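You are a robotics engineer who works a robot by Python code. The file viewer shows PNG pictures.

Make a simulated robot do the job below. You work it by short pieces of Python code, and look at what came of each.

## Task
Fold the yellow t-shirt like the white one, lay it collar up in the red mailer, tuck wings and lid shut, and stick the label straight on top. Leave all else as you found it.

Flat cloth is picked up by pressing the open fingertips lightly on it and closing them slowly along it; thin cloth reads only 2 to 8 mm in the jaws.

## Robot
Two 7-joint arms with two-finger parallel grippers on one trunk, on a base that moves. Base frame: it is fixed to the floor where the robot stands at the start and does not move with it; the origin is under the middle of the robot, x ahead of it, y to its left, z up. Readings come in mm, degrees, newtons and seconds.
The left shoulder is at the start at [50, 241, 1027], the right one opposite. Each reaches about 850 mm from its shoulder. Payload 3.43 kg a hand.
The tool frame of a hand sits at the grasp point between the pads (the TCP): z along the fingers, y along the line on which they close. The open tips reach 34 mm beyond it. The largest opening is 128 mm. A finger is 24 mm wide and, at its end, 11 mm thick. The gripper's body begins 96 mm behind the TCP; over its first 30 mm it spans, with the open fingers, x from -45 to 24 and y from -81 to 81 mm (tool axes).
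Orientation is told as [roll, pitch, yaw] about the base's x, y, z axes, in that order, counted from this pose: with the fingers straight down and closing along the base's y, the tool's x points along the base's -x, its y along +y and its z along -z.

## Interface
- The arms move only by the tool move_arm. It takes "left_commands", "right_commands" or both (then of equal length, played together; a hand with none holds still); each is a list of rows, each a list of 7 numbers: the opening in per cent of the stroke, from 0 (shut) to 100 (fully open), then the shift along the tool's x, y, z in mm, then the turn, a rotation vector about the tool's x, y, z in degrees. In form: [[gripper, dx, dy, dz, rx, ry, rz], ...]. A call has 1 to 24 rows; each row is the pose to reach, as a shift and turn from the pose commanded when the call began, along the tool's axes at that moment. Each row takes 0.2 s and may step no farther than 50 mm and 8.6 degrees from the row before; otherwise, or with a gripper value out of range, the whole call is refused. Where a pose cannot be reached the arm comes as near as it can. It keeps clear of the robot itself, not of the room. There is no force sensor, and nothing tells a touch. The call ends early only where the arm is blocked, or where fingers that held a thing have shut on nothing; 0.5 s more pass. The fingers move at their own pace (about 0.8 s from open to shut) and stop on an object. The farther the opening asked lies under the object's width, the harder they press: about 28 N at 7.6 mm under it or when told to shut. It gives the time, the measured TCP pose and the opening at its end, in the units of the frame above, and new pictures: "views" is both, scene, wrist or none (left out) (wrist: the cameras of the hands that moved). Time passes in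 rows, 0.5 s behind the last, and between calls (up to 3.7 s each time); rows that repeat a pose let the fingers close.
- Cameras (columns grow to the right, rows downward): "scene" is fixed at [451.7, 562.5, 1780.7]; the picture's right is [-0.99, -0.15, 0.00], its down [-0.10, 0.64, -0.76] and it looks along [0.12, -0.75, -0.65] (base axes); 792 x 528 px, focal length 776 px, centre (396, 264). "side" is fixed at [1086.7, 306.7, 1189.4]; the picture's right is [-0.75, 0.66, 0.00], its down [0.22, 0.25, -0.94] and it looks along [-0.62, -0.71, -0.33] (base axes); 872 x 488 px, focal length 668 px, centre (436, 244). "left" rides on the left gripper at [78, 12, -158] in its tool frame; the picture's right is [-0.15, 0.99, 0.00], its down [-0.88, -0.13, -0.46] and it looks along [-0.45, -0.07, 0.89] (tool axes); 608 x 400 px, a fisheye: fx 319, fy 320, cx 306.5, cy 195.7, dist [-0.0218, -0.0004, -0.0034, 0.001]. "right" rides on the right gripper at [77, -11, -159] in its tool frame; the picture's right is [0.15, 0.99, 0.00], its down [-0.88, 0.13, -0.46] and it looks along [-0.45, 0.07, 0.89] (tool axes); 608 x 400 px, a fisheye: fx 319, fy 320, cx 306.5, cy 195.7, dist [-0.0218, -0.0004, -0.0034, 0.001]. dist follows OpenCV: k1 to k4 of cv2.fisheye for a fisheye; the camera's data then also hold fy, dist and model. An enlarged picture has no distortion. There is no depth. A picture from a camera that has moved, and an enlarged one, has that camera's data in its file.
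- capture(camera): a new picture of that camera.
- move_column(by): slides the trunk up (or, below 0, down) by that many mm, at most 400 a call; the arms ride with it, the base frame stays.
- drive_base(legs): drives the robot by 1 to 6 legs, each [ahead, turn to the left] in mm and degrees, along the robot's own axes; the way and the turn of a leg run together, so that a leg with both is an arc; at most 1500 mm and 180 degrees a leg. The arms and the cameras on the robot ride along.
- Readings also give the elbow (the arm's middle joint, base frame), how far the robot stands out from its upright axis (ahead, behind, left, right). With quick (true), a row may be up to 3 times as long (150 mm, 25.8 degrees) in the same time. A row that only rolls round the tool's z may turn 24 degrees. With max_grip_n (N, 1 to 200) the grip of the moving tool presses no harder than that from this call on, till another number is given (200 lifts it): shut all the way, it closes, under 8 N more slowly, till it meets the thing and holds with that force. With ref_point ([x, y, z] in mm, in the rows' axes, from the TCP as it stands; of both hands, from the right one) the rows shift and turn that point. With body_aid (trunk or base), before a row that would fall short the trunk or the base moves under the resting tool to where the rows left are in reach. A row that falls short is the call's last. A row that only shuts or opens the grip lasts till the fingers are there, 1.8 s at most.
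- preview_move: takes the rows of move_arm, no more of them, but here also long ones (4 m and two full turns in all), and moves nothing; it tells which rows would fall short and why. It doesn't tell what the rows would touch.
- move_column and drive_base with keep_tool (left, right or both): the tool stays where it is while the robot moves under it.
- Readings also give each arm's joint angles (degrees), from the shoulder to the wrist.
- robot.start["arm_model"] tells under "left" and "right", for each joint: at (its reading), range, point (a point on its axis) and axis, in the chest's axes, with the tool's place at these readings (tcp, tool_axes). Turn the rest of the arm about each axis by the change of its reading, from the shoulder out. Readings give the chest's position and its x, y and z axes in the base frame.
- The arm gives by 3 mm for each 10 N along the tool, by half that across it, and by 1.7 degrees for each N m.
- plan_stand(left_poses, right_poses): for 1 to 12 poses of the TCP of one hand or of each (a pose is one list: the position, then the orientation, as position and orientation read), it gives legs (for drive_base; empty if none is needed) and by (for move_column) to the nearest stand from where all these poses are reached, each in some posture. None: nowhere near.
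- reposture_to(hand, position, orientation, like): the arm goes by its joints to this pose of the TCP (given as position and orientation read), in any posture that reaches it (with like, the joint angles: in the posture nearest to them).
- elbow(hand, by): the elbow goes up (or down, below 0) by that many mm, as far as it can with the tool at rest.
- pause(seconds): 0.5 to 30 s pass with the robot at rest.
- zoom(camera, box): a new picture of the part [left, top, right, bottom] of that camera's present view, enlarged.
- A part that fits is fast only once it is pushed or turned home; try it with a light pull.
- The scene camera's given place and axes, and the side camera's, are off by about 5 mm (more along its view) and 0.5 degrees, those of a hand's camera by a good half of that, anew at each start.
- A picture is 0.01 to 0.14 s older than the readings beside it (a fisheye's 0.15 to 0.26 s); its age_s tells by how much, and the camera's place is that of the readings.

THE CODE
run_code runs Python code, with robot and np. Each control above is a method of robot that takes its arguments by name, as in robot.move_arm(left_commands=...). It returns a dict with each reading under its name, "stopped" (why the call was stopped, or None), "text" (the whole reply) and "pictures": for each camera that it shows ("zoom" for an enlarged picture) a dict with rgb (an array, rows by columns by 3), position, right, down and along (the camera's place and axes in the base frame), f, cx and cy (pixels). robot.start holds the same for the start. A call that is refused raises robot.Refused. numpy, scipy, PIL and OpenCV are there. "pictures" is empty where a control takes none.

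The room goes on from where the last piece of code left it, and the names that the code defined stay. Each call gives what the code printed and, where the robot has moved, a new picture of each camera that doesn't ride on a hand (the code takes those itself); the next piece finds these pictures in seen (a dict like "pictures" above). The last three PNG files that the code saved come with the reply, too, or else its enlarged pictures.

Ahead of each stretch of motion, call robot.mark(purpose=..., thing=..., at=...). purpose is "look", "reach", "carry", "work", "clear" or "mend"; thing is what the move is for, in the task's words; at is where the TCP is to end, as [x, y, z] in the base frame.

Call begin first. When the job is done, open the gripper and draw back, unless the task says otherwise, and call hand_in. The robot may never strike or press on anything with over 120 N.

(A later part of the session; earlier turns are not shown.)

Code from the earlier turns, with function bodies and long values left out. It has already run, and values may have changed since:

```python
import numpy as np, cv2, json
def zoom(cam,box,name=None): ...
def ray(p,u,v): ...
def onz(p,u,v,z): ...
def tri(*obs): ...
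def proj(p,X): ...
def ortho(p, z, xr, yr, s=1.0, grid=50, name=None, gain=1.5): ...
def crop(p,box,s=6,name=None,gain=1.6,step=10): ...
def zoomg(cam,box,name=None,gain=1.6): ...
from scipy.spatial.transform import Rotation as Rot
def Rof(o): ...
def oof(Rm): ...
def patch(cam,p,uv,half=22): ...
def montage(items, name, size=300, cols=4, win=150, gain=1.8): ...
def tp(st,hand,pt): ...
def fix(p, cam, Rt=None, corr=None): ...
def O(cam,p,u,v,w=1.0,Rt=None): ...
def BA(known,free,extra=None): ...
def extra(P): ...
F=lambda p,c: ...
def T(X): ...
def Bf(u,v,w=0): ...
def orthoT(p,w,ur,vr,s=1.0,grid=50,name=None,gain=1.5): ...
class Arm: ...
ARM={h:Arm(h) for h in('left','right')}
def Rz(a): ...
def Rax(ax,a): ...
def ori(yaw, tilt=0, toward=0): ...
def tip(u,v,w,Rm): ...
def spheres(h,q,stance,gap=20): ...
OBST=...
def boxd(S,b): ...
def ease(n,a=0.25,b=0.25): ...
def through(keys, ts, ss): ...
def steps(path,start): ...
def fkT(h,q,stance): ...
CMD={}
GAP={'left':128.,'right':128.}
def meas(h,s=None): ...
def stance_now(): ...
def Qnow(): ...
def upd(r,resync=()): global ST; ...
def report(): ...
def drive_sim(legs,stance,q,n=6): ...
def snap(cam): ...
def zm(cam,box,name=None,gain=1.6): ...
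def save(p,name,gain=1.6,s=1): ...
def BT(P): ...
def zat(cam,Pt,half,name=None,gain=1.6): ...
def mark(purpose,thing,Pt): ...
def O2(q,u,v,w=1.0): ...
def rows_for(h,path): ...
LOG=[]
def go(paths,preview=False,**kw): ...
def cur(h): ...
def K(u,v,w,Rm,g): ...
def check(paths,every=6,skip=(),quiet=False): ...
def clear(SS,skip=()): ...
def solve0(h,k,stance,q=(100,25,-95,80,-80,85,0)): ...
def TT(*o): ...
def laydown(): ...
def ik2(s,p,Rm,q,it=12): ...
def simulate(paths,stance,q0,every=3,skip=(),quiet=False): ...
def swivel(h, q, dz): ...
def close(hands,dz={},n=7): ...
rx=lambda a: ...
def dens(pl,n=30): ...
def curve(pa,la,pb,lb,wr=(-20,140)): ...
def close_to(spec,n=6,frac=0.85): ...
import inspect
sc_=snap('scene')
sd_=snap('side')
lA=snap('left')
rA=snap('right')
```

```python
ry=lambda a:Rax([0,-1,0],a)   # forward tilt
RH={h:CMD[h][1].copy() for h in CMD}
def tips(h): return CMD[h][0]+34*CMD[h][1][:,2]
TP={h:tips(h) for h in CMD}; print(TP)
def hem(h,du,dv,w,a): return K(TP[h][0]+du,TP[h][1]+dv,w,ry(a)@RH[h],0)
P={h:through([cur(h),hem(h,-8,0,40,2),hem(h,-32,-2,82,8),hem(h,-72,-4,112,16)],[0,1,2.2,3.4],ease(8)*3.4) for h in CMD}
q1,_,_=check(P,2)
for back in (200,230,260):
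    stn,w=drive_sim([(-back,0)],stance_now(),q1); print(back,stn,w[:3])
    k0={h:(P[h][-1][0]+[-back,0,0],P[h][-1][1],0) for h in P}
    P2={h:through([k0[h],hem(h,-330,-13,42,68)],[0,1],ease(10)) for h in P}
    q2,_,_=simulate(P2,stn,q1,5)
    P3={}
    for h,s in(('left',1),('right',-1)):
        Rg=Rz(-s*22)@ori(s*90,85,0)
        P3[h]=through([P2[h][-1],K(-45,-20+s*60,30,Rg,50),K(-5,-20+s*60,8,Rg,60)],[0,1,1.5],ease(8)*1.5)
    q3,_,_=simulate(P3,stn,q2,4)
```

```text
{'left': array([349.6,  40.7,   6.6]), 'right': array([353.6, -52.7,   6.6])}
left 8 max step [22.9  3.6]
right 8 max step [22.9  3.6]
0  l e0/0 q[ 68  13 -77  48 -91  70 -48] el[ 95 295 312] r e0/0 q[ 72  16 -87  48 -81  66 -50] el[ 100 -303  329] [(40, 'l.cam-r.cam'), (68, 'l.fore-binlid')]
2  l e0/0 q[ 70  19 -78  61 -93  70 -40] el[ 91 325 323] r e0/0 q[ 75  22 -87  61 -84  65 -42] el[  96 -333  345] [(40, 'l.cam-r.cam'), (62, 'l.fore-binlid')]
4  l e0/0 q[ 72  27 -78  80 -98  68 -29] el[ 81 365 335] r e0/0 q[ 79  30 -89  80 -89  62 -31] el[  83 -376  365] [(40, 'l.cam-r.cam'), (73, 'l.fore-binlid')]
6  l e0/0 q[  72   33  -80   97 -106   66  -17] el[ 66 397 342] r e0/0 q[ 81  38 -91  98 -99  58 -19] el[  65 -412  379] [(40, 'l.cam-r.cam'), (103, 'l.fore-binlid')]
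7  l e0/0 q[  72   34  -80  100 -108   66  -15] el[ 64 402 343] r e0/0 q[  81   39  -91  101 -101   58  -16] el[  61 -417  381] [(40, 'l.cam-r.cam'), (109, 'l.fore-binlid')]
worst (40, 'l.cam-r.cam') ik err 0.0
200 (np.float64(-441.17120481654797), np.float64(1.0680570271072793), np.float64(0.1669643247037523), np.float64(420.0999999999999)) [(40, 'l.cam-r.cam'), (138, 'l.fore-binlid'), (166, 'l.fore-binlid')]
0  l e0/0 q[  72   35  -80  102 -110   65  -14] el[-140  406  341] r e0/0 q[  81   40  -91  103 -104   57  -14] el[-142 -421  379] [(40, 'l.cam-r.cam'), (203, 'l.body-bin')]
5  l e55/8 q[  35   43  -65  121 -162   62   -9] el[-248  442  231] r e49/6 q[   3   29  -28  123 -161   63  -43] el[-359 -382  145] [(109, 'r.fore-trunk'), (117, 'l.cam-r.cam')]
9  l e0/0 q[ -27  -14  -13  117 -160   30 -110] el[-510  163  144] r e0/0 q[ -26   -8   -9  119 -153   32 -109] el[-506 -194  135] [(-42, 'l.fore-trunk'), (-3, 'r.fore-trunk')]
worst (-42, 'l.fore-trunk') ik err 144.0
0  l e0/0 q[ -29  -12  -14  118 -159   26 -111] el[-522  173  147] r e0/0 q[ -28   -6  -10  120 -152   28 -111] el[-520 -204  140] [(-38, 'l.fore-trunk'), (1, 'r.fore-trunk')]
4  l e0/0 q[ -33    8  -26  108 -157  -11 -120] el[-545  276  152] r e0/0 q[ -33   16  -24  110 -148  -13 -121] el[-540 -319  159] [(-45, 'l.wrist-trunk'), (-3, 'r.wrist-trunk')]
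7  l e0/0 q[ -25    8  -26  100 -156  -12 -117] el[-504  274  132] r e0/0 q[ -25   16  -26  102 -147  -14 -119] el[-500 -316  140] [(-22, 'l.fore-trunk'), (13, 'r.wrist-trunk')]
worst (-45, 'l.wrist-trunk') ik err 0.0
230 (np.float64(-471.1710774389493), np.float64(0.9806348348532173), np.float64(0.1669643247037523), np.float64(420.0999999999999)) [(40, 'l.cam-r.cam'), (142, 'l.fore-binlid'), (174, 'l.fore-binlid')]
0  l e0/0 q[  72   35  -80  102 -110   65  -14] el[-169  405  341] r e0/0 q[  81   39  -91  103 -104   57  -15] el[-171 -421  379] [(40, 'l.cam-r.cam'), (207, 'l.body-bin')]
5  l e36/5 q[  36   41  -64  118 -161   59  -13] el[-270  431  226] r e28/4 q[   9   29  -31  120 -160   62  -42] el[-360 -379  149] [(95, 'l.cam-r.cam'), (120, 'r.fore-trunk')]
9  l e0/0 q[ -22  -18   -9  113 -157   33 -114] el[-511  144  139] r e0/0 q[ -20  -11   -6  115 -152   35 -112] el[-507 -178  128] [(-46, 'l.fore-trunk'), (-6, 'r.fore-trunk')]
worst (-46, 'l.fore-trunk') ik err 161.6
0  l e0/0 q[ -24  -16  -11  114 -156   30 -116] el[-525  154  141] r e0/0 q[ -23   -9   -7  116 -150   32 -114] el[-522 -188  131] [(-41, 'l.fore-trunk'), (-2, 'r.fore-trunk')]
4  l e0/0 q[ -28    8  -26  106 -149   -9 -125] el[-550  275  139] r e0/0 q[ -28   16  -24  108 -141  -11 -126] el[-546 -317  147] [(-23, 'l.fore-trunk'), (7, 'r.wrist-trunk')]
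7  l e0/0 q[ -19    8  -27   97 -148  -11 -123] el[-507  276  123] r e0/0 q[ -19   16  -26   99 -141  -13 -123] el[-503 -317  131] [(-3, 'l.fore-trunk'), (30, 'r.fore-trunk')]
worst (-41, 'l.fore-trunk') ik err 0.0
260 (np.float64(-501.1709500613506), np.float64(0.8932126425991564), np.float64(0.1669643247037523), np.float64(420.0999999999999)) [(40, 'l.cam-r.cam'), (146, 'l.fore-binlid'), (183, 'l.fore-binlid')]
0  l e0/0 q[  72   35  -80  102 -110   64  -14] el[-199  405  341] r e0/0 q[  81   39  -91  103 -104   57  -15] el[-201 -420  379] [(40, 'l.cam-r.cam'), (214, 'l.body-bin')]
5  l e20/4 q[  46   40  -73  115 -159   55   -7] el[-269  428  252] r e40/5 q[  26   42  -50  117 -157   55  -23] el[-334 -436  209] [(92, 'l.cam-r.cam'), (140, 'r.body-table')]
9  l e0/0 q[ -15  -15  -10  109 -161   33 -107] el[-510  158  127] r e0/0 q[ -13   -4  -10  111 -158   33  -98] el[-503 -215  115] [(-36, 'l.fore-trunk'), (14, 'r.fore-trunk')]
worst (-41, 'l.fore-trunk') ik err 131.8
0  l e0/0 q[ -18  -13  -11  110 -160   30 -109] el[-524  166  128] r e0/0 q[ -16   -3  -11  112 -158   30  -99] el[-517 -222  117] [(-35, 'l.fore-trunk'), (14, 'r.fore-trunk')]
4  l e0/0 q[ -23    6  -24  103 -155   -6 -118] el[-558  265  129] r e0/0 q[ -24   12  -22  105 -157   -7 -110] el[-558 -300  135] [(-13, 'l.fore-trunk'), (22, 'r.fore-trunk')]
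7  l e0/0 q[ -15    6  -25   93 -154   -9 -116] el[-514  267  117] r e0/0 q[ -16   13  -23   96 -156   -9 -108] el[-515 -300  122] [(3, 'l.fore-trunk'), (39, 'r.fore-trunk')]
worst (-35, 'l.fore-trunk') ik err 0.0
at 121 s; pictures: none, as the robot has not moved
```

```python
print(ARM['left'].rng)
print(LOG[-1])
p,Rm,pts,axs=ARM['left'].fk(Qnow()['left']); print(pts, np.linalg.norm(np.diff(pts,axis=0),axis=1))
```

```text
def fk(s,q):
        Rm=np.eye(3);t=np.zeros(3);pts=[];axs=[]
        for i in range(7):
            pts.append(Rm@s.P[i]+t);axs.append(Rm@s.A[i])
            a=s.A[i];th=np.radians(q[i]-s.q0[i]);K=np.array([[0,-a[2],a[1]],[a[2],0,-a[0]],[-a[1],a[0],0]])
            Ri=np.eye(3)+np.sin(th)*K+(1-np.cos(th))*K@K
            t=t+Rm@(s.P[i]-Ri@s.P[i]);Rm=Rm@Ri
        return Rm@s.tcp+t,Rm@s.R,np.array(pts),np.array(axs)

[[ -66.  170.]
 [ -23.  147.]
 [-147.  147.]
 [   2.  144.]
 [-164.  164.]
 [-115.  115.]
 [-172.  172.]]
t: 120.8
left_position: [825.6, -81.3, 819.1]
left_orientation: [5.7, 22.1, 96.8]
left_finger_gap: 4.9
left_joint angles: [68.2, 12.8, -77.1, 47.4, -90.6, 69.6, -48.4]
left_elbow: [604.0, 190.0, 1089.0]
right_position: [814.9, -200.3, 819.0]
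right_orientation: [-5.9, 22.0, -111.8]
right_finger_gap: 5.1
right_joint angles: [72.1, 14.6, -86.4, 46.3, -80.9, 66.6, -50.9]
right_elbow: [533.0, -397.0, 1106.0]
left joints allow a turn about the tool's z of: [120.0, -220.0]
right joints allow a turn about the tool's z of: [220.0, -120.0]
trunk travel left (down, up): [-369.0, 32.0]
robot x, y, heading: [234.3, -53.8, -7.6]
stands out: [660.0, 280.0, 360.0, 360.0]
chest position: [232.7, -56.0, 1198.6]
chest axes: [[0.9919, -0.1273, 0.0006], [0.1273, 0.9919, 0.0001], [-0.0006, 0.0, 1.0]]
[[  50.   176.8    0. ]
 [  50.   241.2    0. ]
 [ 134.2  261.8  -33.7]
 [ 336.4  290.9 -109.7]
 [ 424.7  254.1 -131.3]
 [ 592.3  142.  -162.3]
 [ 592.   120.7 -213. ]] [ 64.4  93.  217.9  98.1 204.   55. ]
at 121 s; pictures: none, as the robot has not moved
```

```python
def ikfree(s,p,Rm,q,it=30):
    q=np.array(q,float)
    for k in range(it):
        pp,RR,pts,axs=s.fk(q)
        e=np.r_[(p-pp)/300,Rot.from_matrix(Rm@RR.T).as_rotvec()]
        if np.linalg.norm(e)<3e-4: break
        J=np.r_[np.cross(axs,pp-pts).T/300,axs.T]
        dq=J.T@np.linalg.solve(J@J.T+1e-4*np.eye(6),e); q=q+np.degrees(dq/max(1,np.abs(dq).max()/0.25))
    return q,np.linalg.norm(e)
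def swang(pts):
    s_,e,w=pts[1],pts[3],pts[5]; a=(w-s_)/np.linalg.norm(w-s_); d=e-s_-a*((e-s_)@a)
    dn=np.array([0,0,-1.])-a*(-a[2]); dn/=np.linalg.norm(dn); out=np.cross(a,dn)*np.sign(s_[1])
    return np.degrees(np.arctan2(d@out,d@dn))
def scan(h,k,stance,q=(50,30,-60,100,-100,50,-40),skip=(),step=8):
    s=ARM[h];C=Rz(stance[2]);o=np.array([stance[0],stance[1],stance[3]]);p=C.T@(k[0]-o);Rm=C.T@k[1]
    q,e=ikfree(s,p,Rm,q,80)
    if e>1e-3: return []
    if q[5]<0: q=q+[0,0,0,0,180,-2*q[5],180]
    out=[]
    for sg in(1,-1):
        qq=q.copy();prev=None
        for i in range(40):
            pp,RR,pts,axs=s.fk(qq); J=np.r_[np.cross(axs,pp-pts).T/300,axs.T]; n=np.linalg.svd(J)[2][-1]
            n=n*(sg*np.sign(n[np.argmax(np.abs(n))]) if prev is None else np.sign(n@prev)); prev=n
            qw=(qq+180)%360-180; a=swang(pts)
            if a<-30 or a>150: break
            m=np.minimum(qw-s.rng[:,0],s.rng[:,1]-qw).min()
            if qw[5]>0 and (i or sg==1): out.append((a,m,clear({h:spheres(h,qw,stance,k[2])},skip)[0],qw))
            qq,e=ikfree(s,p,Rm,qq+n*step)
    return sorted(out,key=lambda x:x[0])
def rng_ok(o,m=8,c=20):
    g=[x for x in o if x[1]>=m and x[2][0]>=c and x[3][4]<0]
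    return (round(g[0][0]),round(g[-1][0])) if g else None
for su in (-470,-520,-570):
  for cw in (420,330,250,170,90):
    s_=(su,1,0,cw); msg=f'{su} {cw}: '
    for a in (50,68):
        msg+=f' lay{a} {rng_ok(scan("left",hem("left",-330,-13,42,a),s_))}'
    for tl in (50,65,80,90):
        Rg=Rz(-22)@ori(90,tl,0)
        msg+=f' | g{tl} {rng_ok(scan("left",K(-4,40,8,Rg,60),s_))}'
    print(msg)
print([round(swang(ARM[h].fk(Qnow()[h])[2])) for h in ARM],[round(swang(ARM[h].fk(q1[h])[2])) for h in ARM])
```

```text
-470 420:  lay50 None lay68 None | g50 None | g65 None | g80 None | g90 None
-470 330:  lay50 None lay68 None | g50 None | g65 None | g80 None | g90 None
-470 250:  lay50 (56, 125) lay68 None | g50 None | g65 None | g80 None | g90 None
-470 170:  lay50 (29, 141) lay68 None | g50 None | g65 None | g80 None | g90 None
-470 90:  lay50 (50, 145) lay68 None | g50 (63, 150) | g65 None | g80 None | g90 None
-520 420:  lay50 None lay68 None | g50 None | g65 None | g80 None | g90 None
-520 330:  lay50 None lay68 None | g50 None | g65 None | g80 None | g90 None
-520 250:  lay50 (42, 130) lay68 None | g50 (68, 136) | g65 None | g80 None | g90 None
-520 170:  lay50 (28, 138) lay68 None | g50 (41, 142) | g65 None | g80 None | g90 None
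-520 90:  lay50 (34, 141) lay68 (53, 141) | g50 (52, 144) | g65 None | g80 None | g90 None
-570 420:  lay50 None lay68 None | g50 None | g65 None | g80 None | g90 (1, 1)
-570 330:  lay50 (63, 94) lay68 None | g50 None | g65 None | g80 None | g90 (0, 1)
-570 250:  lay50 (36, 132) lay68 None | g50 (58, 132) | g65 None | g80 None | g90 None
-570 170:  lay50 (27, 135) lay68 None | g50 (40, 139) | g65 None | g80 None | g90 None
-570 90:  lay50 (22, 138) lay68 (47, 136) | g50 (35, 140) | g65 (54, 138) | g80 None | g90 None
[74, 84] [79, 89]
at 121 s; pictures: none, as the robot has not moved
```

```python
def best(o,m=6,c=15):
    g=[x for x in o if x[1]>=m and x[2][0]>=c and x[3][4]<0]
    if not g: return None
    b=max(g,key=lambda x:min(x[1],x[2][0])); return (round(g[0][0]),round(g[-1][0]),'m',round(b[1]))
def gori(h,V,tl): # V: lean inward about the closing axis, tl: forward tilt
    s=1 if h=='left' else -1
    return ry(tl)@ori(s*90,V,-s*90)
for su in (-500,-530):
  for cw in (200,150,100,60):
    s_=(su,1,0,cw)
    print(su,cw,'lay',[(a,best(scan('left',hem('left',-330,-13,42,a),s_)),best(scan('right',hem('right',-330,-13,42,a),s_))) for a in (55,62)])
    print('     L',[(V,tl,best(scan('left',K(-4,40,8,gori('left',V,tl),60),s_))) for V in (25,35) for tl in (55,65,75)])
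    print('     R',[(V,tl,best(scan('right',K(-4,-80,8,gori('right',V,tl),60),s_))) for V in (10,20) for tl in (55,65,75)])
```

```text
-500 200 lay [(55, (42, 140, 'm', 13), (30, 128, 'm', 11)), (62, None, None)]
     L [(25, 55, (55, 95, 'm', 8)), (25, 65, None), (25, 75, None), (35, 55, (-1, 91, 'm', 10)), (35, 65, (-6, 42, 'm', 9)), (35, 75, (-8, 18, 'm', 9))]
     R [(10, 55, (79, 138, 'm', 6)), (10, 65, None), (10, 75, None), (20, 55, None), (20, 65, None), (20, 75, None)]
-500 150 lay [(55, (33, 145, 'm', 13), (19, 134, 'm', 11)), (62, (53, 140, 'm', 10), (35, 128, 'm', 8))]
     L [(25, 55, (31, 133, 'm', 7)), (25, 65, None), (25, 75, None), (35, 55, (-7, 111, 'm', 9)), (35, 65, None), (35, 75, None)]
     R [(10, 55, None), (10, 65, None), (10, 75, None), (20, 55, None), (20, 65, None), (20, 75, None)]
-500 100 lay [(55, (29, 147, 'm', 16), (25, 135, 'm', 14)), (62, (39, 146, 'm', 11), (24, 133, 'm', 9))]
     L [(25, 55, (21, 138, 'm', 8)), (25, 65, None), (25, 75, None), (35, 55, (-2, 127, 'm', 9)), (35, 65, None), (35, 75, None)]
     R [(10, 55, (57, 146, 'm', 7)), (10, 65, None), (10, 75, None), (20, 55, None), (20, 65, None), (20, 75, None)]
-500 60 lay [(55, (40, 150, 'm', 19), (34, 137, 'm', 17)), (62, (29, 147, 'm', 14), (24, 138, 'm', 12))]
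     L [(25, 55, (32, 143, 'm', 10)), (25, 65, None), (25, 75, None), (35, 55, (8, 129, 'm', 11)), (35, 65, None), (35, 75, None)]
     R [(10, 55, (67, 146, 'm', 10)), (10, 65, None), (10, 75, None), (20, 55, (39, 137, 'm', 8)), (20, 65, None), (20, 75, None)]
-530 200 lay [(55, (37, 140, 'm', 19), (24, 129, 'm', 17)), (62, None, (49, 92, 'm', 8))]
     L [(25, 55, (40, 107, 'm', 10)), (25, 65, None), (25, 75, None), (35, 55, (-8, 98, 'm', 16)), (35, 65, (-2, 55, 'm', 13)), (35, 75, (-5, 27, 'm', 15))]
     R [(10, 55, (76, 139, 'm', 12)), (10, 65, None), (10, 75, None), (20, 55, (44, 114, 'm', 11)), (20, 65, None), (20, 75, None)]
-530 150 lay [(55, (27, 141, 'm', 19), (18, 134, 'm', 18)), (62, (47, 140, 'm', 16), (29, 128, 'm', 14))]
     L [(25, 55, (25, 133, 'm', 13)), (25, 65, None), (25, 75, None), (35, 55, (-8, 114, 'm', 15)), (35, 65, (-3, 78, 'm', 12)), (35, 75, (-7, 36, 'm', 11))]
     R [(10, 55, (55, 140, 'm', 11)), (10, 65, (109, 138, 'm', 7)), (10, 75, None), (20, 55, (29, 132, 'm', 10)), (20, 65, None), (20, 75, None)]
-530 100 lay [(55, (23, 143, 'm', 21), (13, 136, 'm', 20)), (62, (33, 146, 'm', 17), (23, 134, 'm', 15))]
     L [(25, 55, (21, 138, 'm', 14)), (25, 65, (41, 120, 'm', 9)), (25, 75, None), (35, 55, (-8, 128, 'm', 15)), (35, 65, (-9, 104, 'm', 11)), (35, 75, (-3, 60, 'm', 9))]
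     R [(10, 55, (47, 146, 'm', 13)), (10, 65, (74, 145, 'm', 7)), (10, 75, None), (20, 55, (23, 133, 'm', 11)), (20, 65, None), (20, 75, None)]
-530 60 lay [(55, (29, 146, 'm', 24), (28, 138, 'm', 23)), (62, (28, 147, 'm', 19), (18, 135, 'm', 17))]
     L [(25, 55, (21, 140, 'm', 16)), (25, 65, (31, 138, 'm', 10)), (25, 75, None), (35, 55, (2, 130, 'm', 17)), (35, 65, (-3, 117, 'm', 12)), (35, 75, (-9, 82, 'm', 8))]
     R [(10, 55, (57, 147, 'm', 15)), (10, 65, (57, 146, 'm', 8)), (10, 75, None), (20, 55, (33, 134, 'm', 14)), (20, 65, (34, 131, 'm', 7)), (20, 75, None)]
at 121 s; pictures: none, as the robot has not moved
```

```python
P={h:through([cur(h),hem(h,-6,0,36,2),hem(h,-28,-2,80,11),hem(h,-64,-5,114,24)],[0,1,2.2,3.4],ease(8)*3.4) for h in CMD}
q1,w_,e_=check(P,4)
r=go(P,True)
if 'every row' in r['text'] and w_>15:
    mark('work','yellow t-shirt (hem, half fold)',P['left'][-1][0])
    go(P)
    lA=snap('left'); rA=snap('right'); save(lA,'a',1.4,1.5); save(rA,'b',1.4,1.5)
    zat('side',[280,-5,50],110,'c',1.4)
```

```text
left 8 max step [23.9  5.8]
right 8 max step [23.9  5.8]
0  l e0/0 q[ 68  13 -77  48 -91  70 -48] el[ 95 294 312] r e0/0 q[ 72  15 -87  48 -81  66 -50] el[ 100 -302  329] [(40, 'l.cam-r.cam'), (68, 'l.fore-binlid')]
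4  l e0/0 q[  71   28  -79   82 -101   65  -28] el[ 78 370 333] r e0/0 q[ 78  31 -90  83 -93  59 -29] el[  80 -382  365] [(40, 'l.cam-r.cam'), (76, 'l.fore-binlid')]
7  l e0/0 q[  72   36  -82  106 -118   62  -11] el[ 57 411 340] r e0/0 q[  81   41  -93  107 -112   54  -10] el[  54 -427  380] [(40, 'l.cam-r.cam'), (122, 'l.fore-binlid')]
worst (40, 'l.cam-r.cam') ik err 0.0
preview: every row is in reach
Traceback (most recent call last):
  File "code82", line 4, in <module>
    if 'every row' in r['text'] and w_>15:
                                    ^^^^^
TypeError: '>' not supported between instances of 'tuple' and 'int'
at 121 s; pictures: scene, side
```

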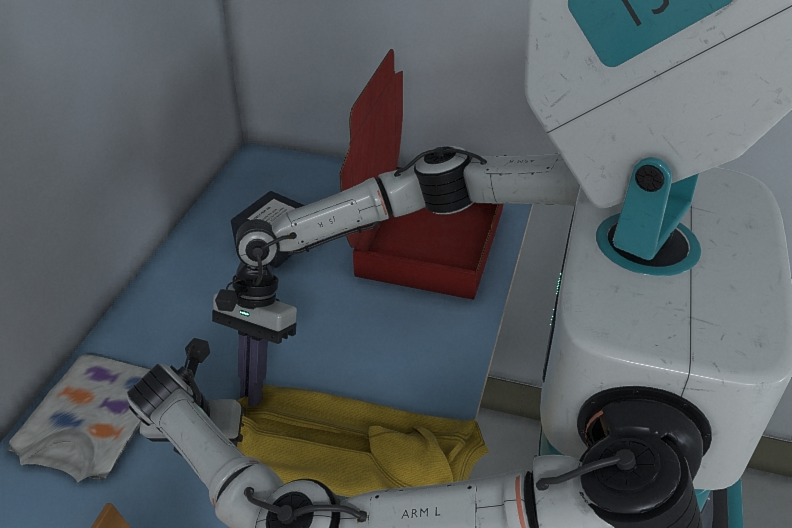

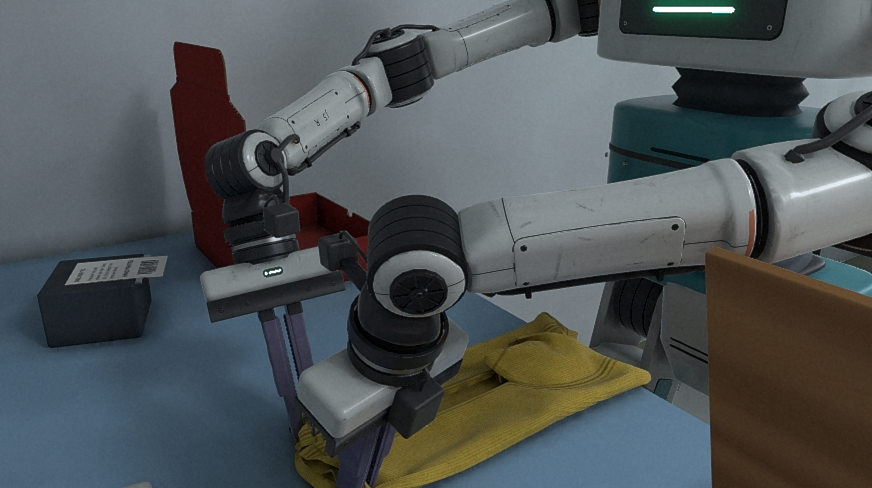

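```python
mark('work','yellow t-shirt (hem, half fold)',P['left'][-1][0])
go(P)
lA=snap('left'); rA=snap('right'); save(lA,'a',1.4,1.5); save(rA,'b',1.4,1.5)
_=zat('side',[280,-5,50],110,'c',1.4)
```

```text
EXTRA ["left joints allow a turn about the tool's z of: [190.0, -230.0]", "right joints allow a turn about the tool's z of: [230.0, -170.0]"]
t 122.9 stopped None stance [-240.6    1.8    0.2  420.1]
left tip [285.   35.7 114.2] meas-cmd [-0.5  0.   0.2] rot [-0.2  0.3  0.1] gap 4.6 q [  72   36  -82  106 -117   61  -10] el [ 57. 412. 342.]
right tip [289.3 -57.8 114. ] meas-cmd [-0.2 -0.   0. ] rot [-0.1  0.1 -0.2] gap 4.8 q [  81   41  -93  107 -112   54  -10] el [  54. -427.  380.]
at 125 s; pictures: scene, side, a.png, b.png, c.png
```

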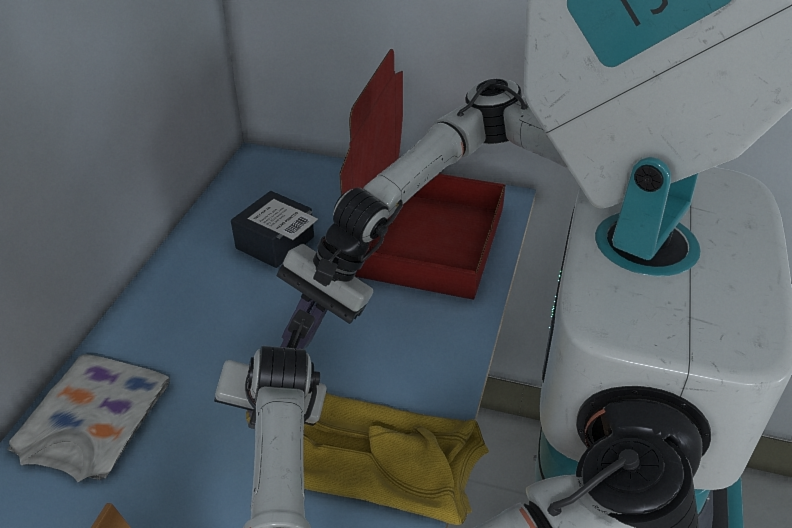

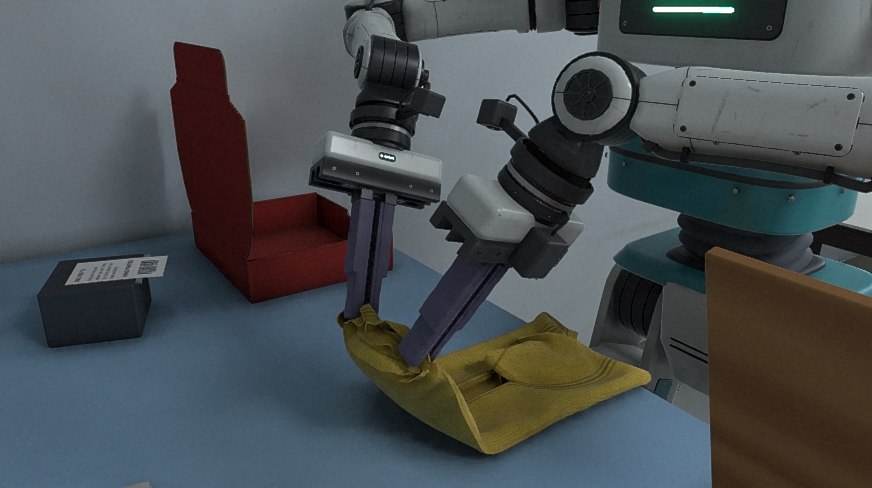

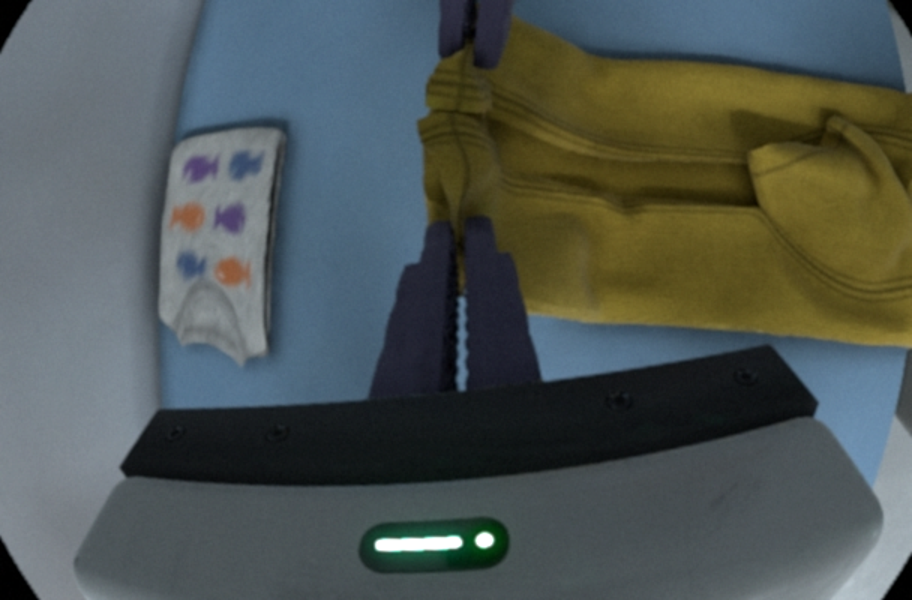

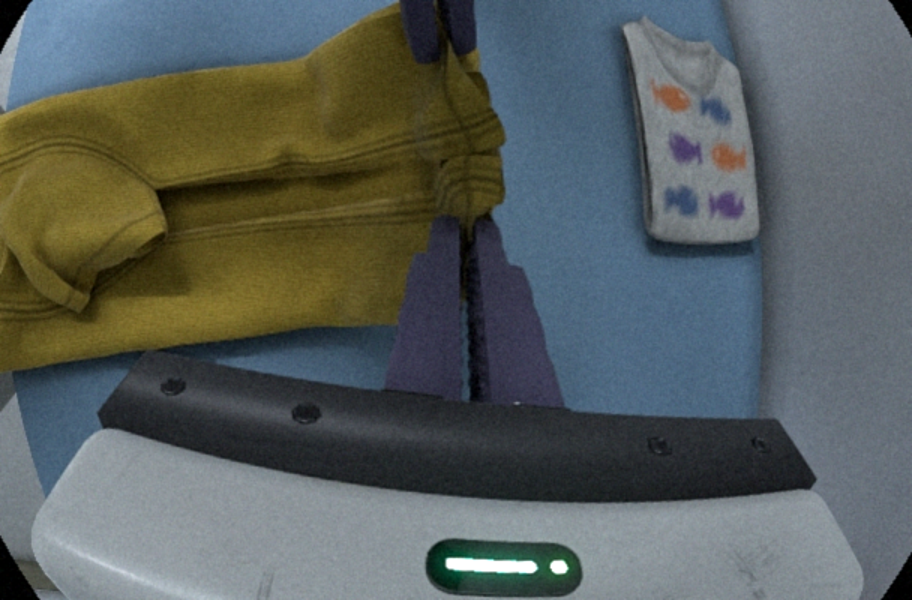

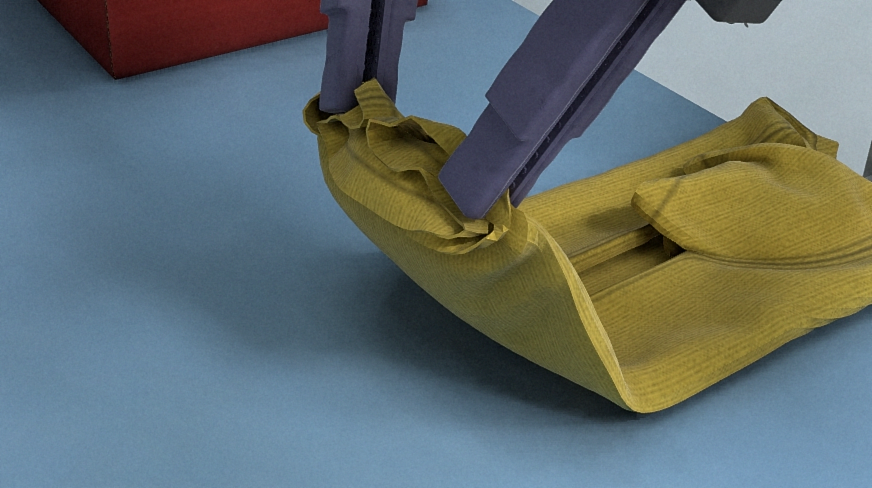

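```python
stn,w=drive_sim([(-230,0)],stance_now(),Qnow()); print(stn,w[:3])
mark('work','yellow t-shirt (hem, half fold)',CMD['left'][0]+[-230,0,0])
r=robot.drive_base(legs=[[-230,0]]); upd(r,('left','right')); print(r['stopped']); report()
sc_=snap('scene'); orthoT(sc_,10,(-80,320),(-180,140),2.5,50,'a')
_=zat('side',[100,-15,50],100,'b',1.4)
lA=snap('left'); save(lA,'c',1.4,1.5)
```

```text
(np.float64(-470.5892021627383), np.float64(1.1578949909355893), np.float64(0.1669643247037523), np.float64(420.0999999999999)) [(39, 'l.cam-r.cam'), (156, 'l.fore-binlid'), (181, 'l.upper-bin')]
None
t 127.1 stopped None stance [-478.4    1.1    0.2  420.1]
left tip [ 47.3  34.8 114.9] meas-cmd [0. 0. 0.] rot [0. 0. 0.] gap 4.6 q [  72   36  -82  106 -118   61  -10] el [-180.  411.  342.]
right tip [ 51.7 -58.4 114.3] meas-cmd [0. 0. 0.] rot [0. 0. 0.] gap 4.8 q [  81   41  -93  107 -113   54  -10] el [-184. -427.  380.]
at 127 s; pictures: scene, side, a.png, b.png, c.png
```

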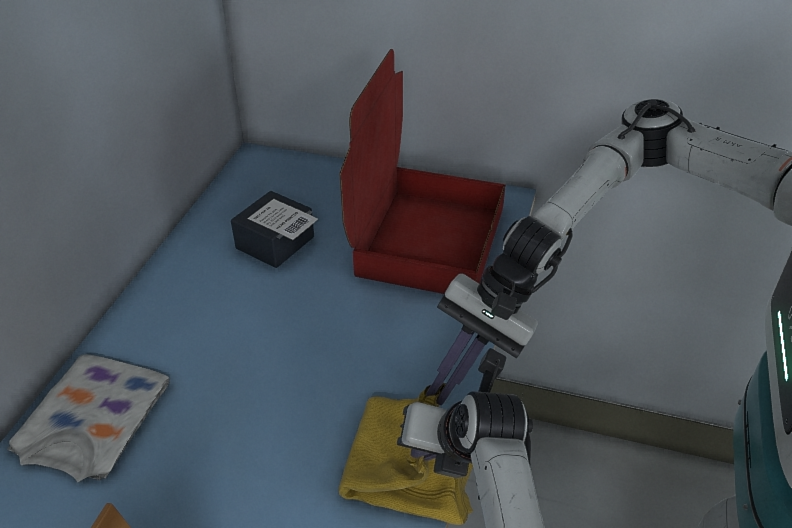

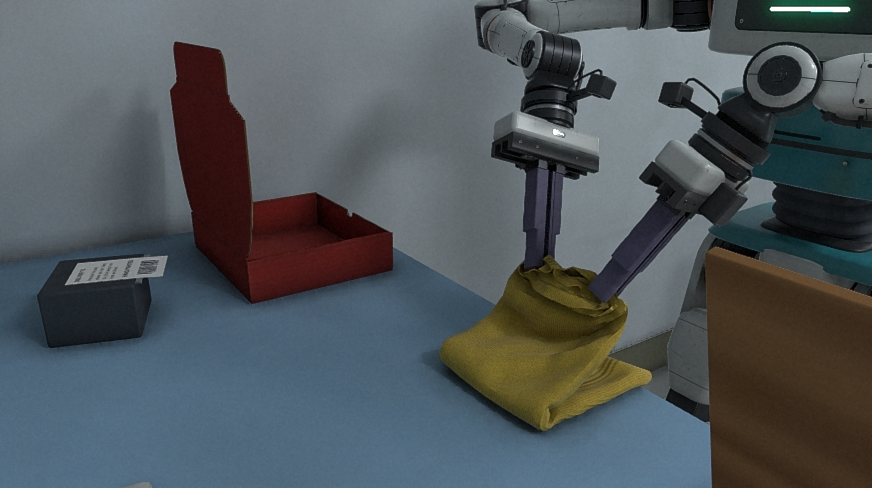

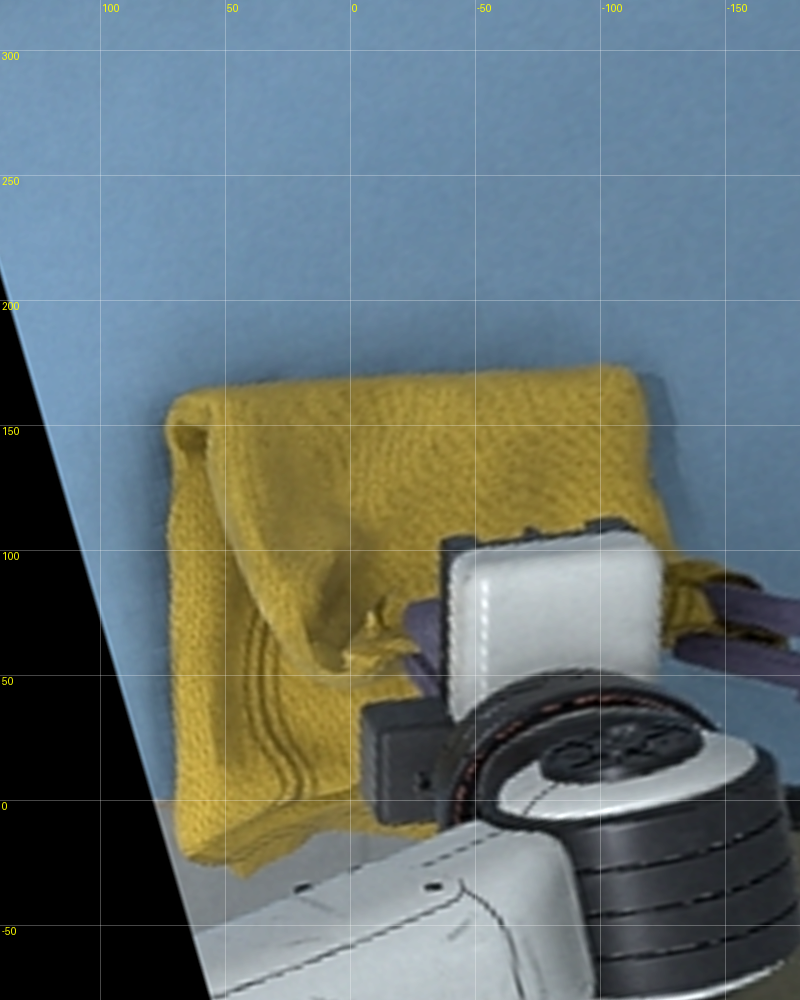

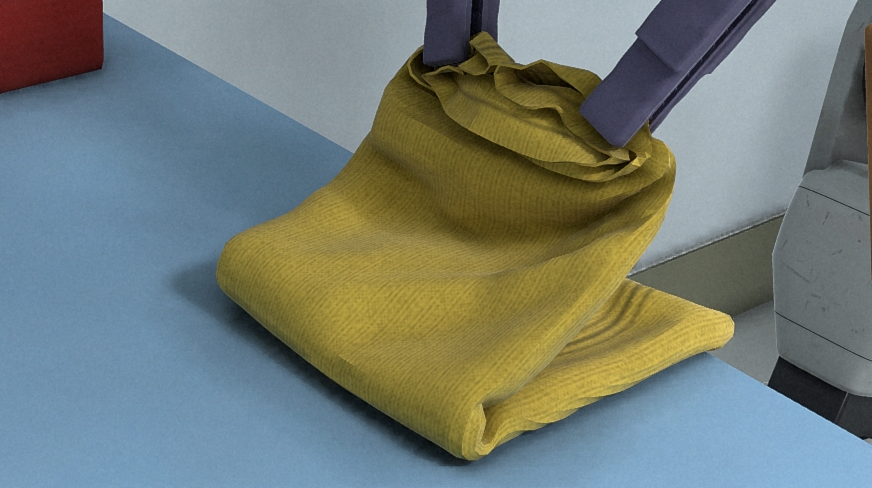

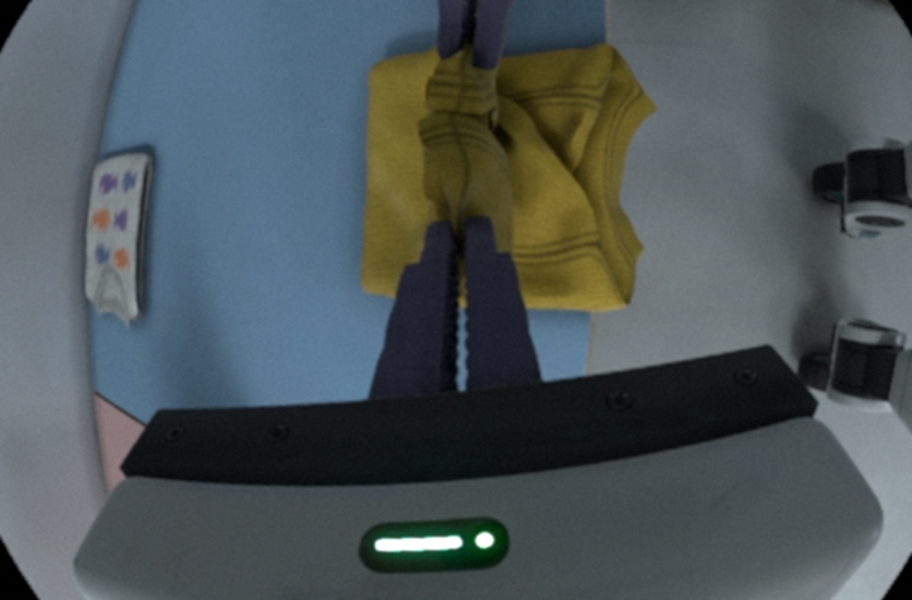

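```python
def hemk(h,u,w,a,vm=-18,g=0):
    s=1 if h=='left' else -1
    return K(u-s*1.0,vm+s*46.7,w,ry(a)@RH[h],g)
P={h:through([cur(h),hemk(h,85,158,24,-13),hemk(h,138,180,25,-15),hemk(h,170,158,28,-16),hemk(h,172,112,32,-17)],[0,1,2,2.7,3.5],ease(11)*3.5) for h in CMD}
q1,w_,e_=check(P,4)
r=go(P,True)
if 'every row' in r['text'] and w_[0]>15:
    mark('mend','yellow t-shirt (half fold ran 15 mm too far)',P['left'][-1][0])
    go(P)
    sc_=snap('scene'); orthoT(sc_,10,(-80,320),(-180,140),2.5,50,'a')
    _=zat('side',[130,-15,50],100,'b',1.4)
    lA=snap('left'); rA=snap('right'); orthoT(lA,10,(-80,260),(-160,120),3,25,'c')
```

```text
left 11 max step [24.6  1.9]
right 11 max step [24.5  1.9]
0  l e0/0 q[  73   36  -82  106 -117   62  -10] el[-179  410  345] r e0/0 q[  81   41  -92  106 -111   54  -11] el[-183 -427  382] [(40, 'l.cam-r.cam'), (209, 'r.body-table')]
4  l e0/0 q[  79   31  -78   92 -107   65  -21] el[-157  384  372] r e0/0 q[  87   36  -89   93 -100   58  -22] el[-166 -406  405] [(39, 'l.cam-r.cam'), (240, 'l.fore-trunk')]
8  l e0/0 q[  76   26  -80   80 -112   55  -28] el[-150  361  352] r e0/0 q[  82   32  -90   82 -104   49  -29] el[-156 -385  382] [(39, 'l.cam-r.cam'), (207, 'l.body-table')]
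10  l e0/0 q[  73   26  -82   80 -116   52  -26] el[-154  362  339] r e0/0 q[  80   32  -92   82 -109   45  -27] el[-158 -386  370] [(39, 'l.cam-r.cam'), (179, 'l.body-table')]
worst (39, 'l.cam-r.cam') ik err 0.0
preview: every row is in reach
EXTRA ["left joints allow a turn about the tool's z of: [150.0, -240.0]", "right joints allow a turn about the tool's z of: [240.0, -150.0]"]
t 130.0 stopped None stance [-478.4    1.1    0.2  419.6]
left tip [170.7  29.7 112. ] meas-cmd [-0.3  0.   0. ] rot [0.  0.1 0. ] gap 4.6 q [  73   26  -81   80 -117   52  -26] el [-155.  362.  336.]
right tip [172.6 -63.6 111.4] meas-cmd [-0.4 -0.1 -0.7] rot [ 0.3 -0.1  0.1] gap 4.8 q [  80   32  -92   82 -109   45  -27] el [-159. -387.  370.]
at 131 s; pictures: scene, side, a.png, b.png, c.png
```

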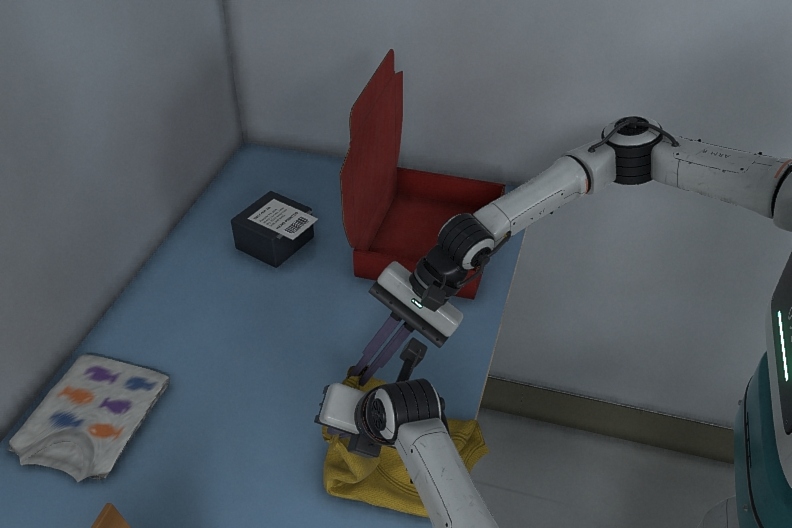

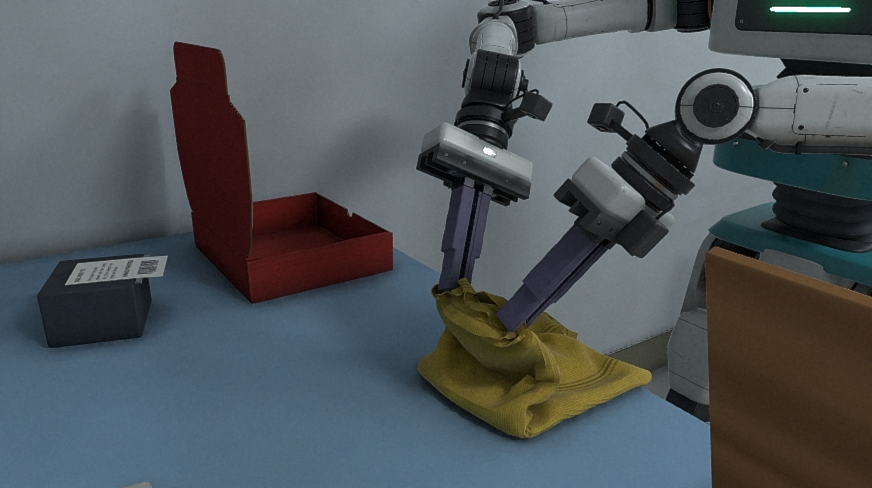

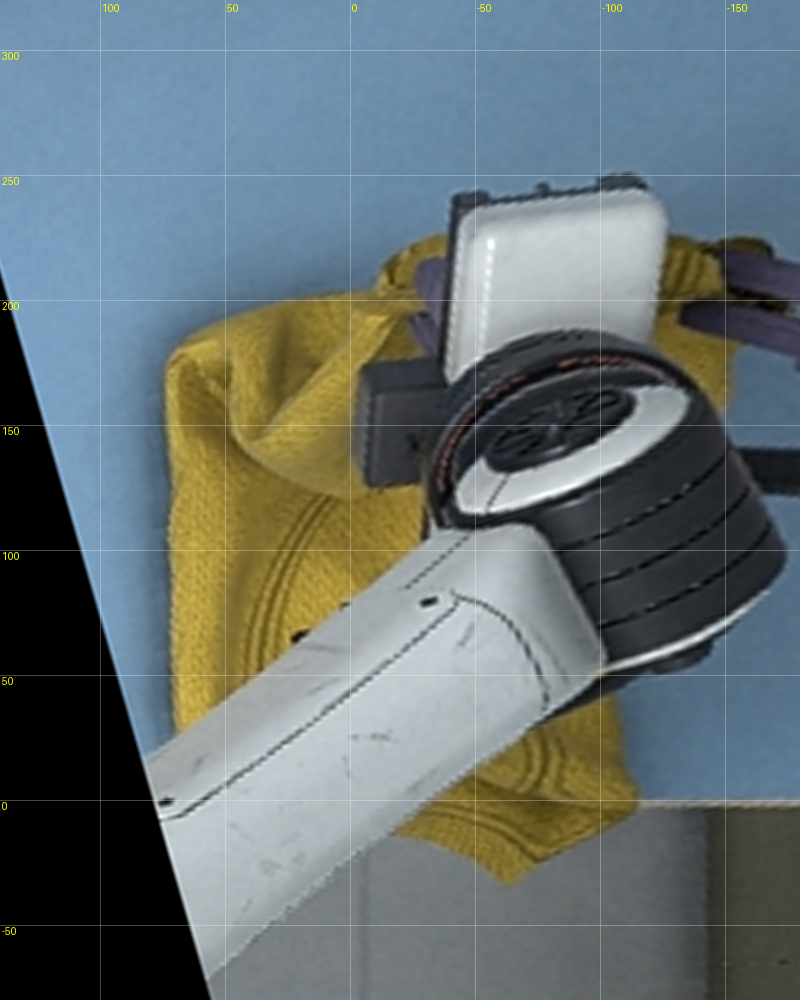

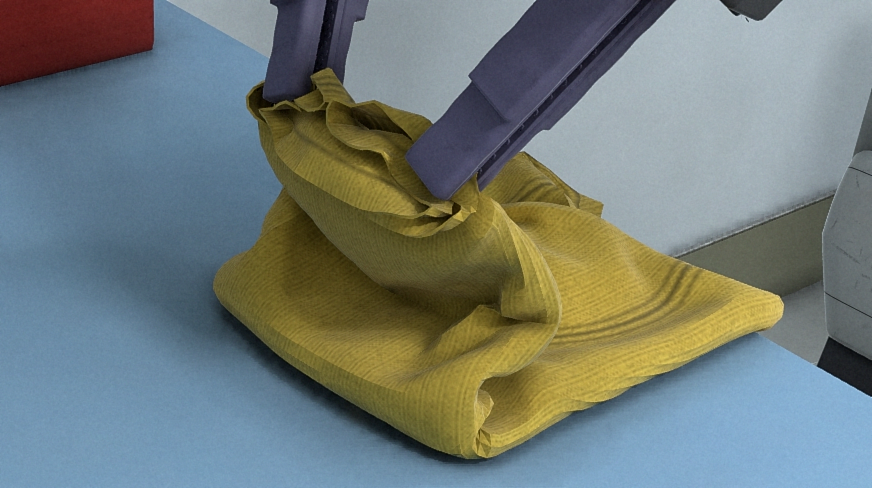

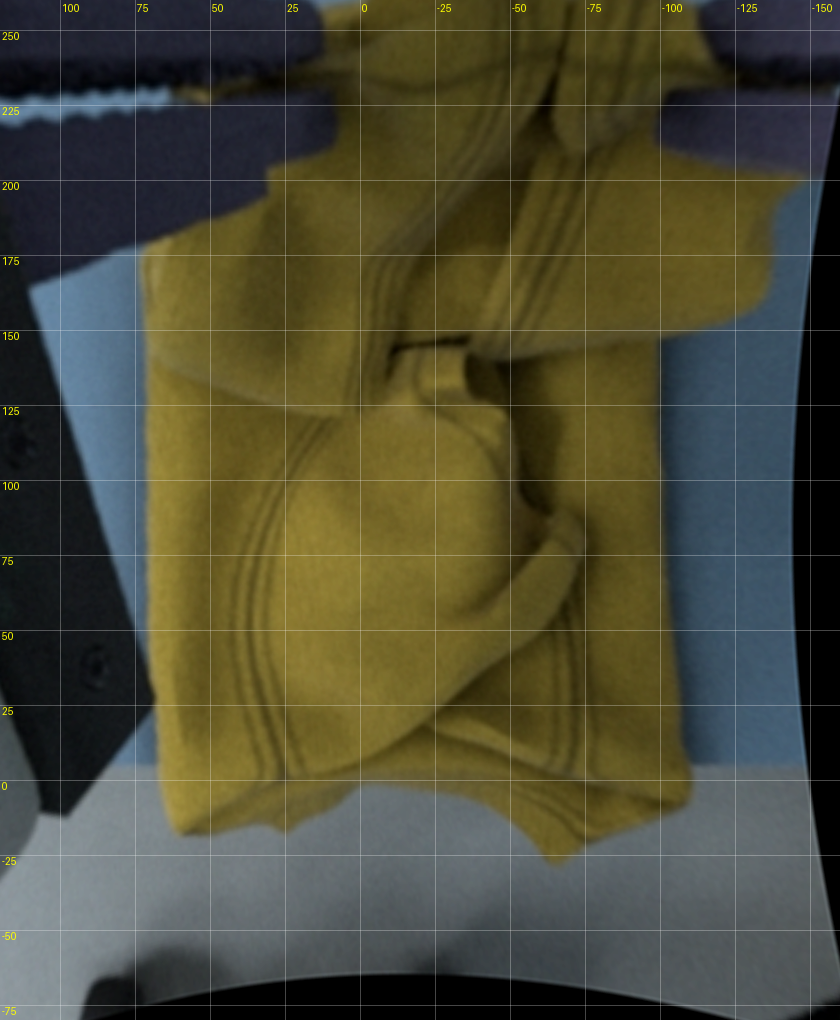

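```python
def col_sim(stance,q,by,n=10,keep=True):
    q={h:np.array(q[h],float) for h in q}; C=Rz(stance[2]); out=[]
    ks={}
    for h in q:
        p,Rm,_,_=ARM[h].fk(q[h]); ks[h]=(C@p+[stance[0],stance[1],stance[3]],C@Rm,GAP[h])
    for i in range(1,n+1):
        s_=(*stance[:3],stance[3]+by*i/n)
        q,w,e=simulate({h:[ks[h]] for h in q},s_,q,quiet=True); out.append((w,round(e)))
    print('col',min(out),max(o[1] for o in out),{h:np.round(q[h]).astype(int) for h in q})
    return s_,q
for back,by in ((82,-260),(82,-310)):
    stn,_=drive_sim([(-back,0)],stance_now(),Qnow())
    s_,q2=col_sim(stn,Qnow(),by)
    k0={h:(CMD[h][0]+[-back,0,0],CMD[h][1],0) for h in CMD}
    P2={h:through([k0[h],hemk(h,36,42,64)],[0,1],ease(10)) for h in CMD}
    q3,_,_=simulate(P2,s_,q2,9)
    P3={}
    for h,s,V in(('left',1,30),('right',-1,14)):
        Rg=gori(h,V,58)
        P3[h]=through([P2[h][-1],K(-40,-20+s*60,50,Rg,50),K(-50,-20+s*60,5,Rg,60),K(8,-20+s*60,22,Rg,60)],[0,1,1.5,2],ease(12)*2)
    q4,_,_=simulate(P3,s_,q3,4)
```

```text
col ((41, 'l.cam-r.cam'), 0) 0 {'left': array([ 97,  22, -70,  74, -99,  77, -31]), 'right': array([103,  29, -81,  77, -89,  70, -33])}
0  l e0/0 q[  97   23  -70   77 -100   76  -30] el[-222  347  201] r e0/0 q[103  30 -81  79 -90  70 -32] el[-239 -378  226] [(39, 'l.cam-r.cam'), (177, 'r.body-table')]
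9  l e0/0 q[  80   39  -80  120 -153   62    1] el[-261  422  119] r e0/0 q[  88   47  -89  122 -150   54    4] el[-284 -453  153] [(39, 'l.cam-r.cam'), (103, 'r.body-table')]
worst (39, 'l.cam-r.cam') ik err 0.0
0  l e0/0 q[  80   40  -80  121 -152   62    0] el[-263  426  120] r e0/0 q[  89   47  -89  123 -150   55    4] el[-284 -454  155] [(41, 'l.cam-r.cam'), (109, 'r.body-table')]
4  l e0/0 q[  83   49  -80  132 -144   59   -8] el[-293  462  138] r e0/0 q[  96   47  -90  135 -143   72    2] el[-283 -452  183] [(61, 'l.cam-r.cam'), (112, 'r.wrist-trunk')]
8  l e0/0 q[  78   50  -84  133 -151   55   -8] el[-303  469  117] r e0/0 q[  92   45  -95  137 -151   76    4] el[-276 -445  164] [(62, 'l.cam-r.cam'), (99, 'r.wrist-trunk')]
11  l e0/0 q[  82   48  -84  123 -143   49  -15] el[-290  458  130] r e0/0 q[  94   44  -94  127 -146   68   -2] el[-272 -440  174] [(62, 'l.cam-r.cam'), (108, 'l.body-table')]
worst (41, 'l.cam-r.cam') ik err 0.1
col ((41, 'l.cam-r.cam'), 0) 0 {'left': array([103,  19, -68,  68, -96,  81, -33]), 'right': array([108,  26, -79,  71, -86,  75, -36])}
0  l e0/0 q[102  20 -68  71 -97  80 -32] el[-222  333  179] r e0/0 q[108  27 -79  73 -87  74 -35] el[-239 -364  200] [(39, 'l.cam-r.cam'), (177, 'r.body-table')]
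9  l e0/0 q[  87   38  -78  119 -144   64   -2] el[-257  420  100] r e0/0 q[  96   47  -88  121 -141   56    1] el[-284 -452  132] [(39, 'l.cam-r.cam'), (103, 'r.body-table')]
worst (39, 'l.cam-r.cam') ik err 0.0
0  l e0/0 q[  87   39  -78  120 -143   64   -2] el[-259  424  101] r e0/0 q[  96   47  -88  122 -140   57    1] el[-285 -453  135] [(41, 'l.cam-r.cam'), (109, 'r.body-table')]
4  l e0/0 q[  90   48  -77  130 -133   62  -11] el[-289  459  115] r e0/0 q[ 104   46  -88  133 -132   73   -1] el[-288 -451  166] [(61, 'l.cam-r.cam'), (96, 'r.wrist-head')]
8  l e0/0 q[  85   50  -80  134 -140   58  -11] el[-299  468   93] r e0/0 q[ 100   45  -92  137 -140   76    2] el[-280 -446  151] [(62, 'l.cam-r.cam'), (99, 'r.wrist-trunk')]
11  l e0/0 q[  88   47  -80  122 -134   53  -19] el[-286  457  103] r e0/0 q[ 101   44  -92  126 -136   69   -5] el[-276 -440  156] [(62, 'l.cam-r.cam'), (108, 'l.body-table')]
worst (41, 'l.cam-r.cam') ik err 0.0
at 131 s; pictures: none, as the robot has not moved
```

```python
mark('work','yellow t-shirt (hem, half fold)',CMD['left'][0]+[-80,0,0])
r=robot.drive_base(legs=[[-78,0]]); upd(r,('left','right')); print(r['stopped']); report()
r=robot.move_column(by=-300,keep_tool='both'); upd(r); print(r['stopped']); report()
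print(r['text'])
sc_=snap('scene'); orthoT(sc_,10,(-80,260),(-180,140),2.5,25,'a')
_=zat('side',[100,-15,50],100,'b',1.4)
lA=snap('left'); rA=snap('right'); orthoT(rA,10,(-80,260),(-160,120),3,25,'c')
```

```text
None
t 132.1 stopped None stance [-553.9    0.8    0.2  419.6]
left tip [ 95.2  29.6 112.2] meas-cmd [0. 0. 0.] rot [0. 0. 0.] gap 4.6 q [  73   26  -81   80 -117   52  -26] el [-230.  361.  336.]
right tip [ 97.2 -64.  111.7] meas-cmd [0. 0. 0.] rot [0. 0. 0.] gap 4.8 q [  80   32  -92   82 -109   45  -27] el [-234. -388.  370.]
None
t 137.2 stopped None stance [-554.     0.8    0.2  121.8]
left tip [ 94.9  29.2 113.3] meas-cmd [-0.4 -0.3  1.1] rot [0. 0. 0.] gap 4.6 q [102  20 -69  70 -96  80 -33] el [-215.  331.  188.]
right tip [ 96.6 -63.9 112.4] meas-cmd [-0.6  0.1  0.7] rot [ 0.  -0.  -0.1] gap 4.8 q [107  27 -79  72 -87  74 -35] el [-231. -363.  208.]
t: 137.2
left_position: [555.0, -57.3, 918.6]
left_orientation: [-28.8, 25.9, 82.3]
left_finger_gap: 4.6
left_joint angles: [101.6, 19.9, -68.9, 69.5, -96.3, 80.1, -32.8]
left_elbow: [302.0, 267.0, 967.0]
right_position: [541.1, -175.9, 917.6]
right_orientation: [29.0, 26.1, -97.2]
right_finger_gap: 4.8
right_joint angles: [106.9, 27.0, -78.9, 72.1, -87.0, 74.5, -35.3]
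right_elbow: [195.0, -419.0, 987.0]
trunk travel left (down, up): [-69.0, 332.0]
robot x, y, heading: [-76.3, -18.4, -7.4]
stands out: [660.0, 280.0, 400.0, 430.0]
chest position: [-77.6, -16.1, 900.3]
chest axes: [[0.9919, -0.1273, 0.0001], [0.1273, 0.9919, 0.0], [-0.0001, 0.0, 1.0]]
at 138 s; pictures: scene, side, a.png, b.png, c.png
```

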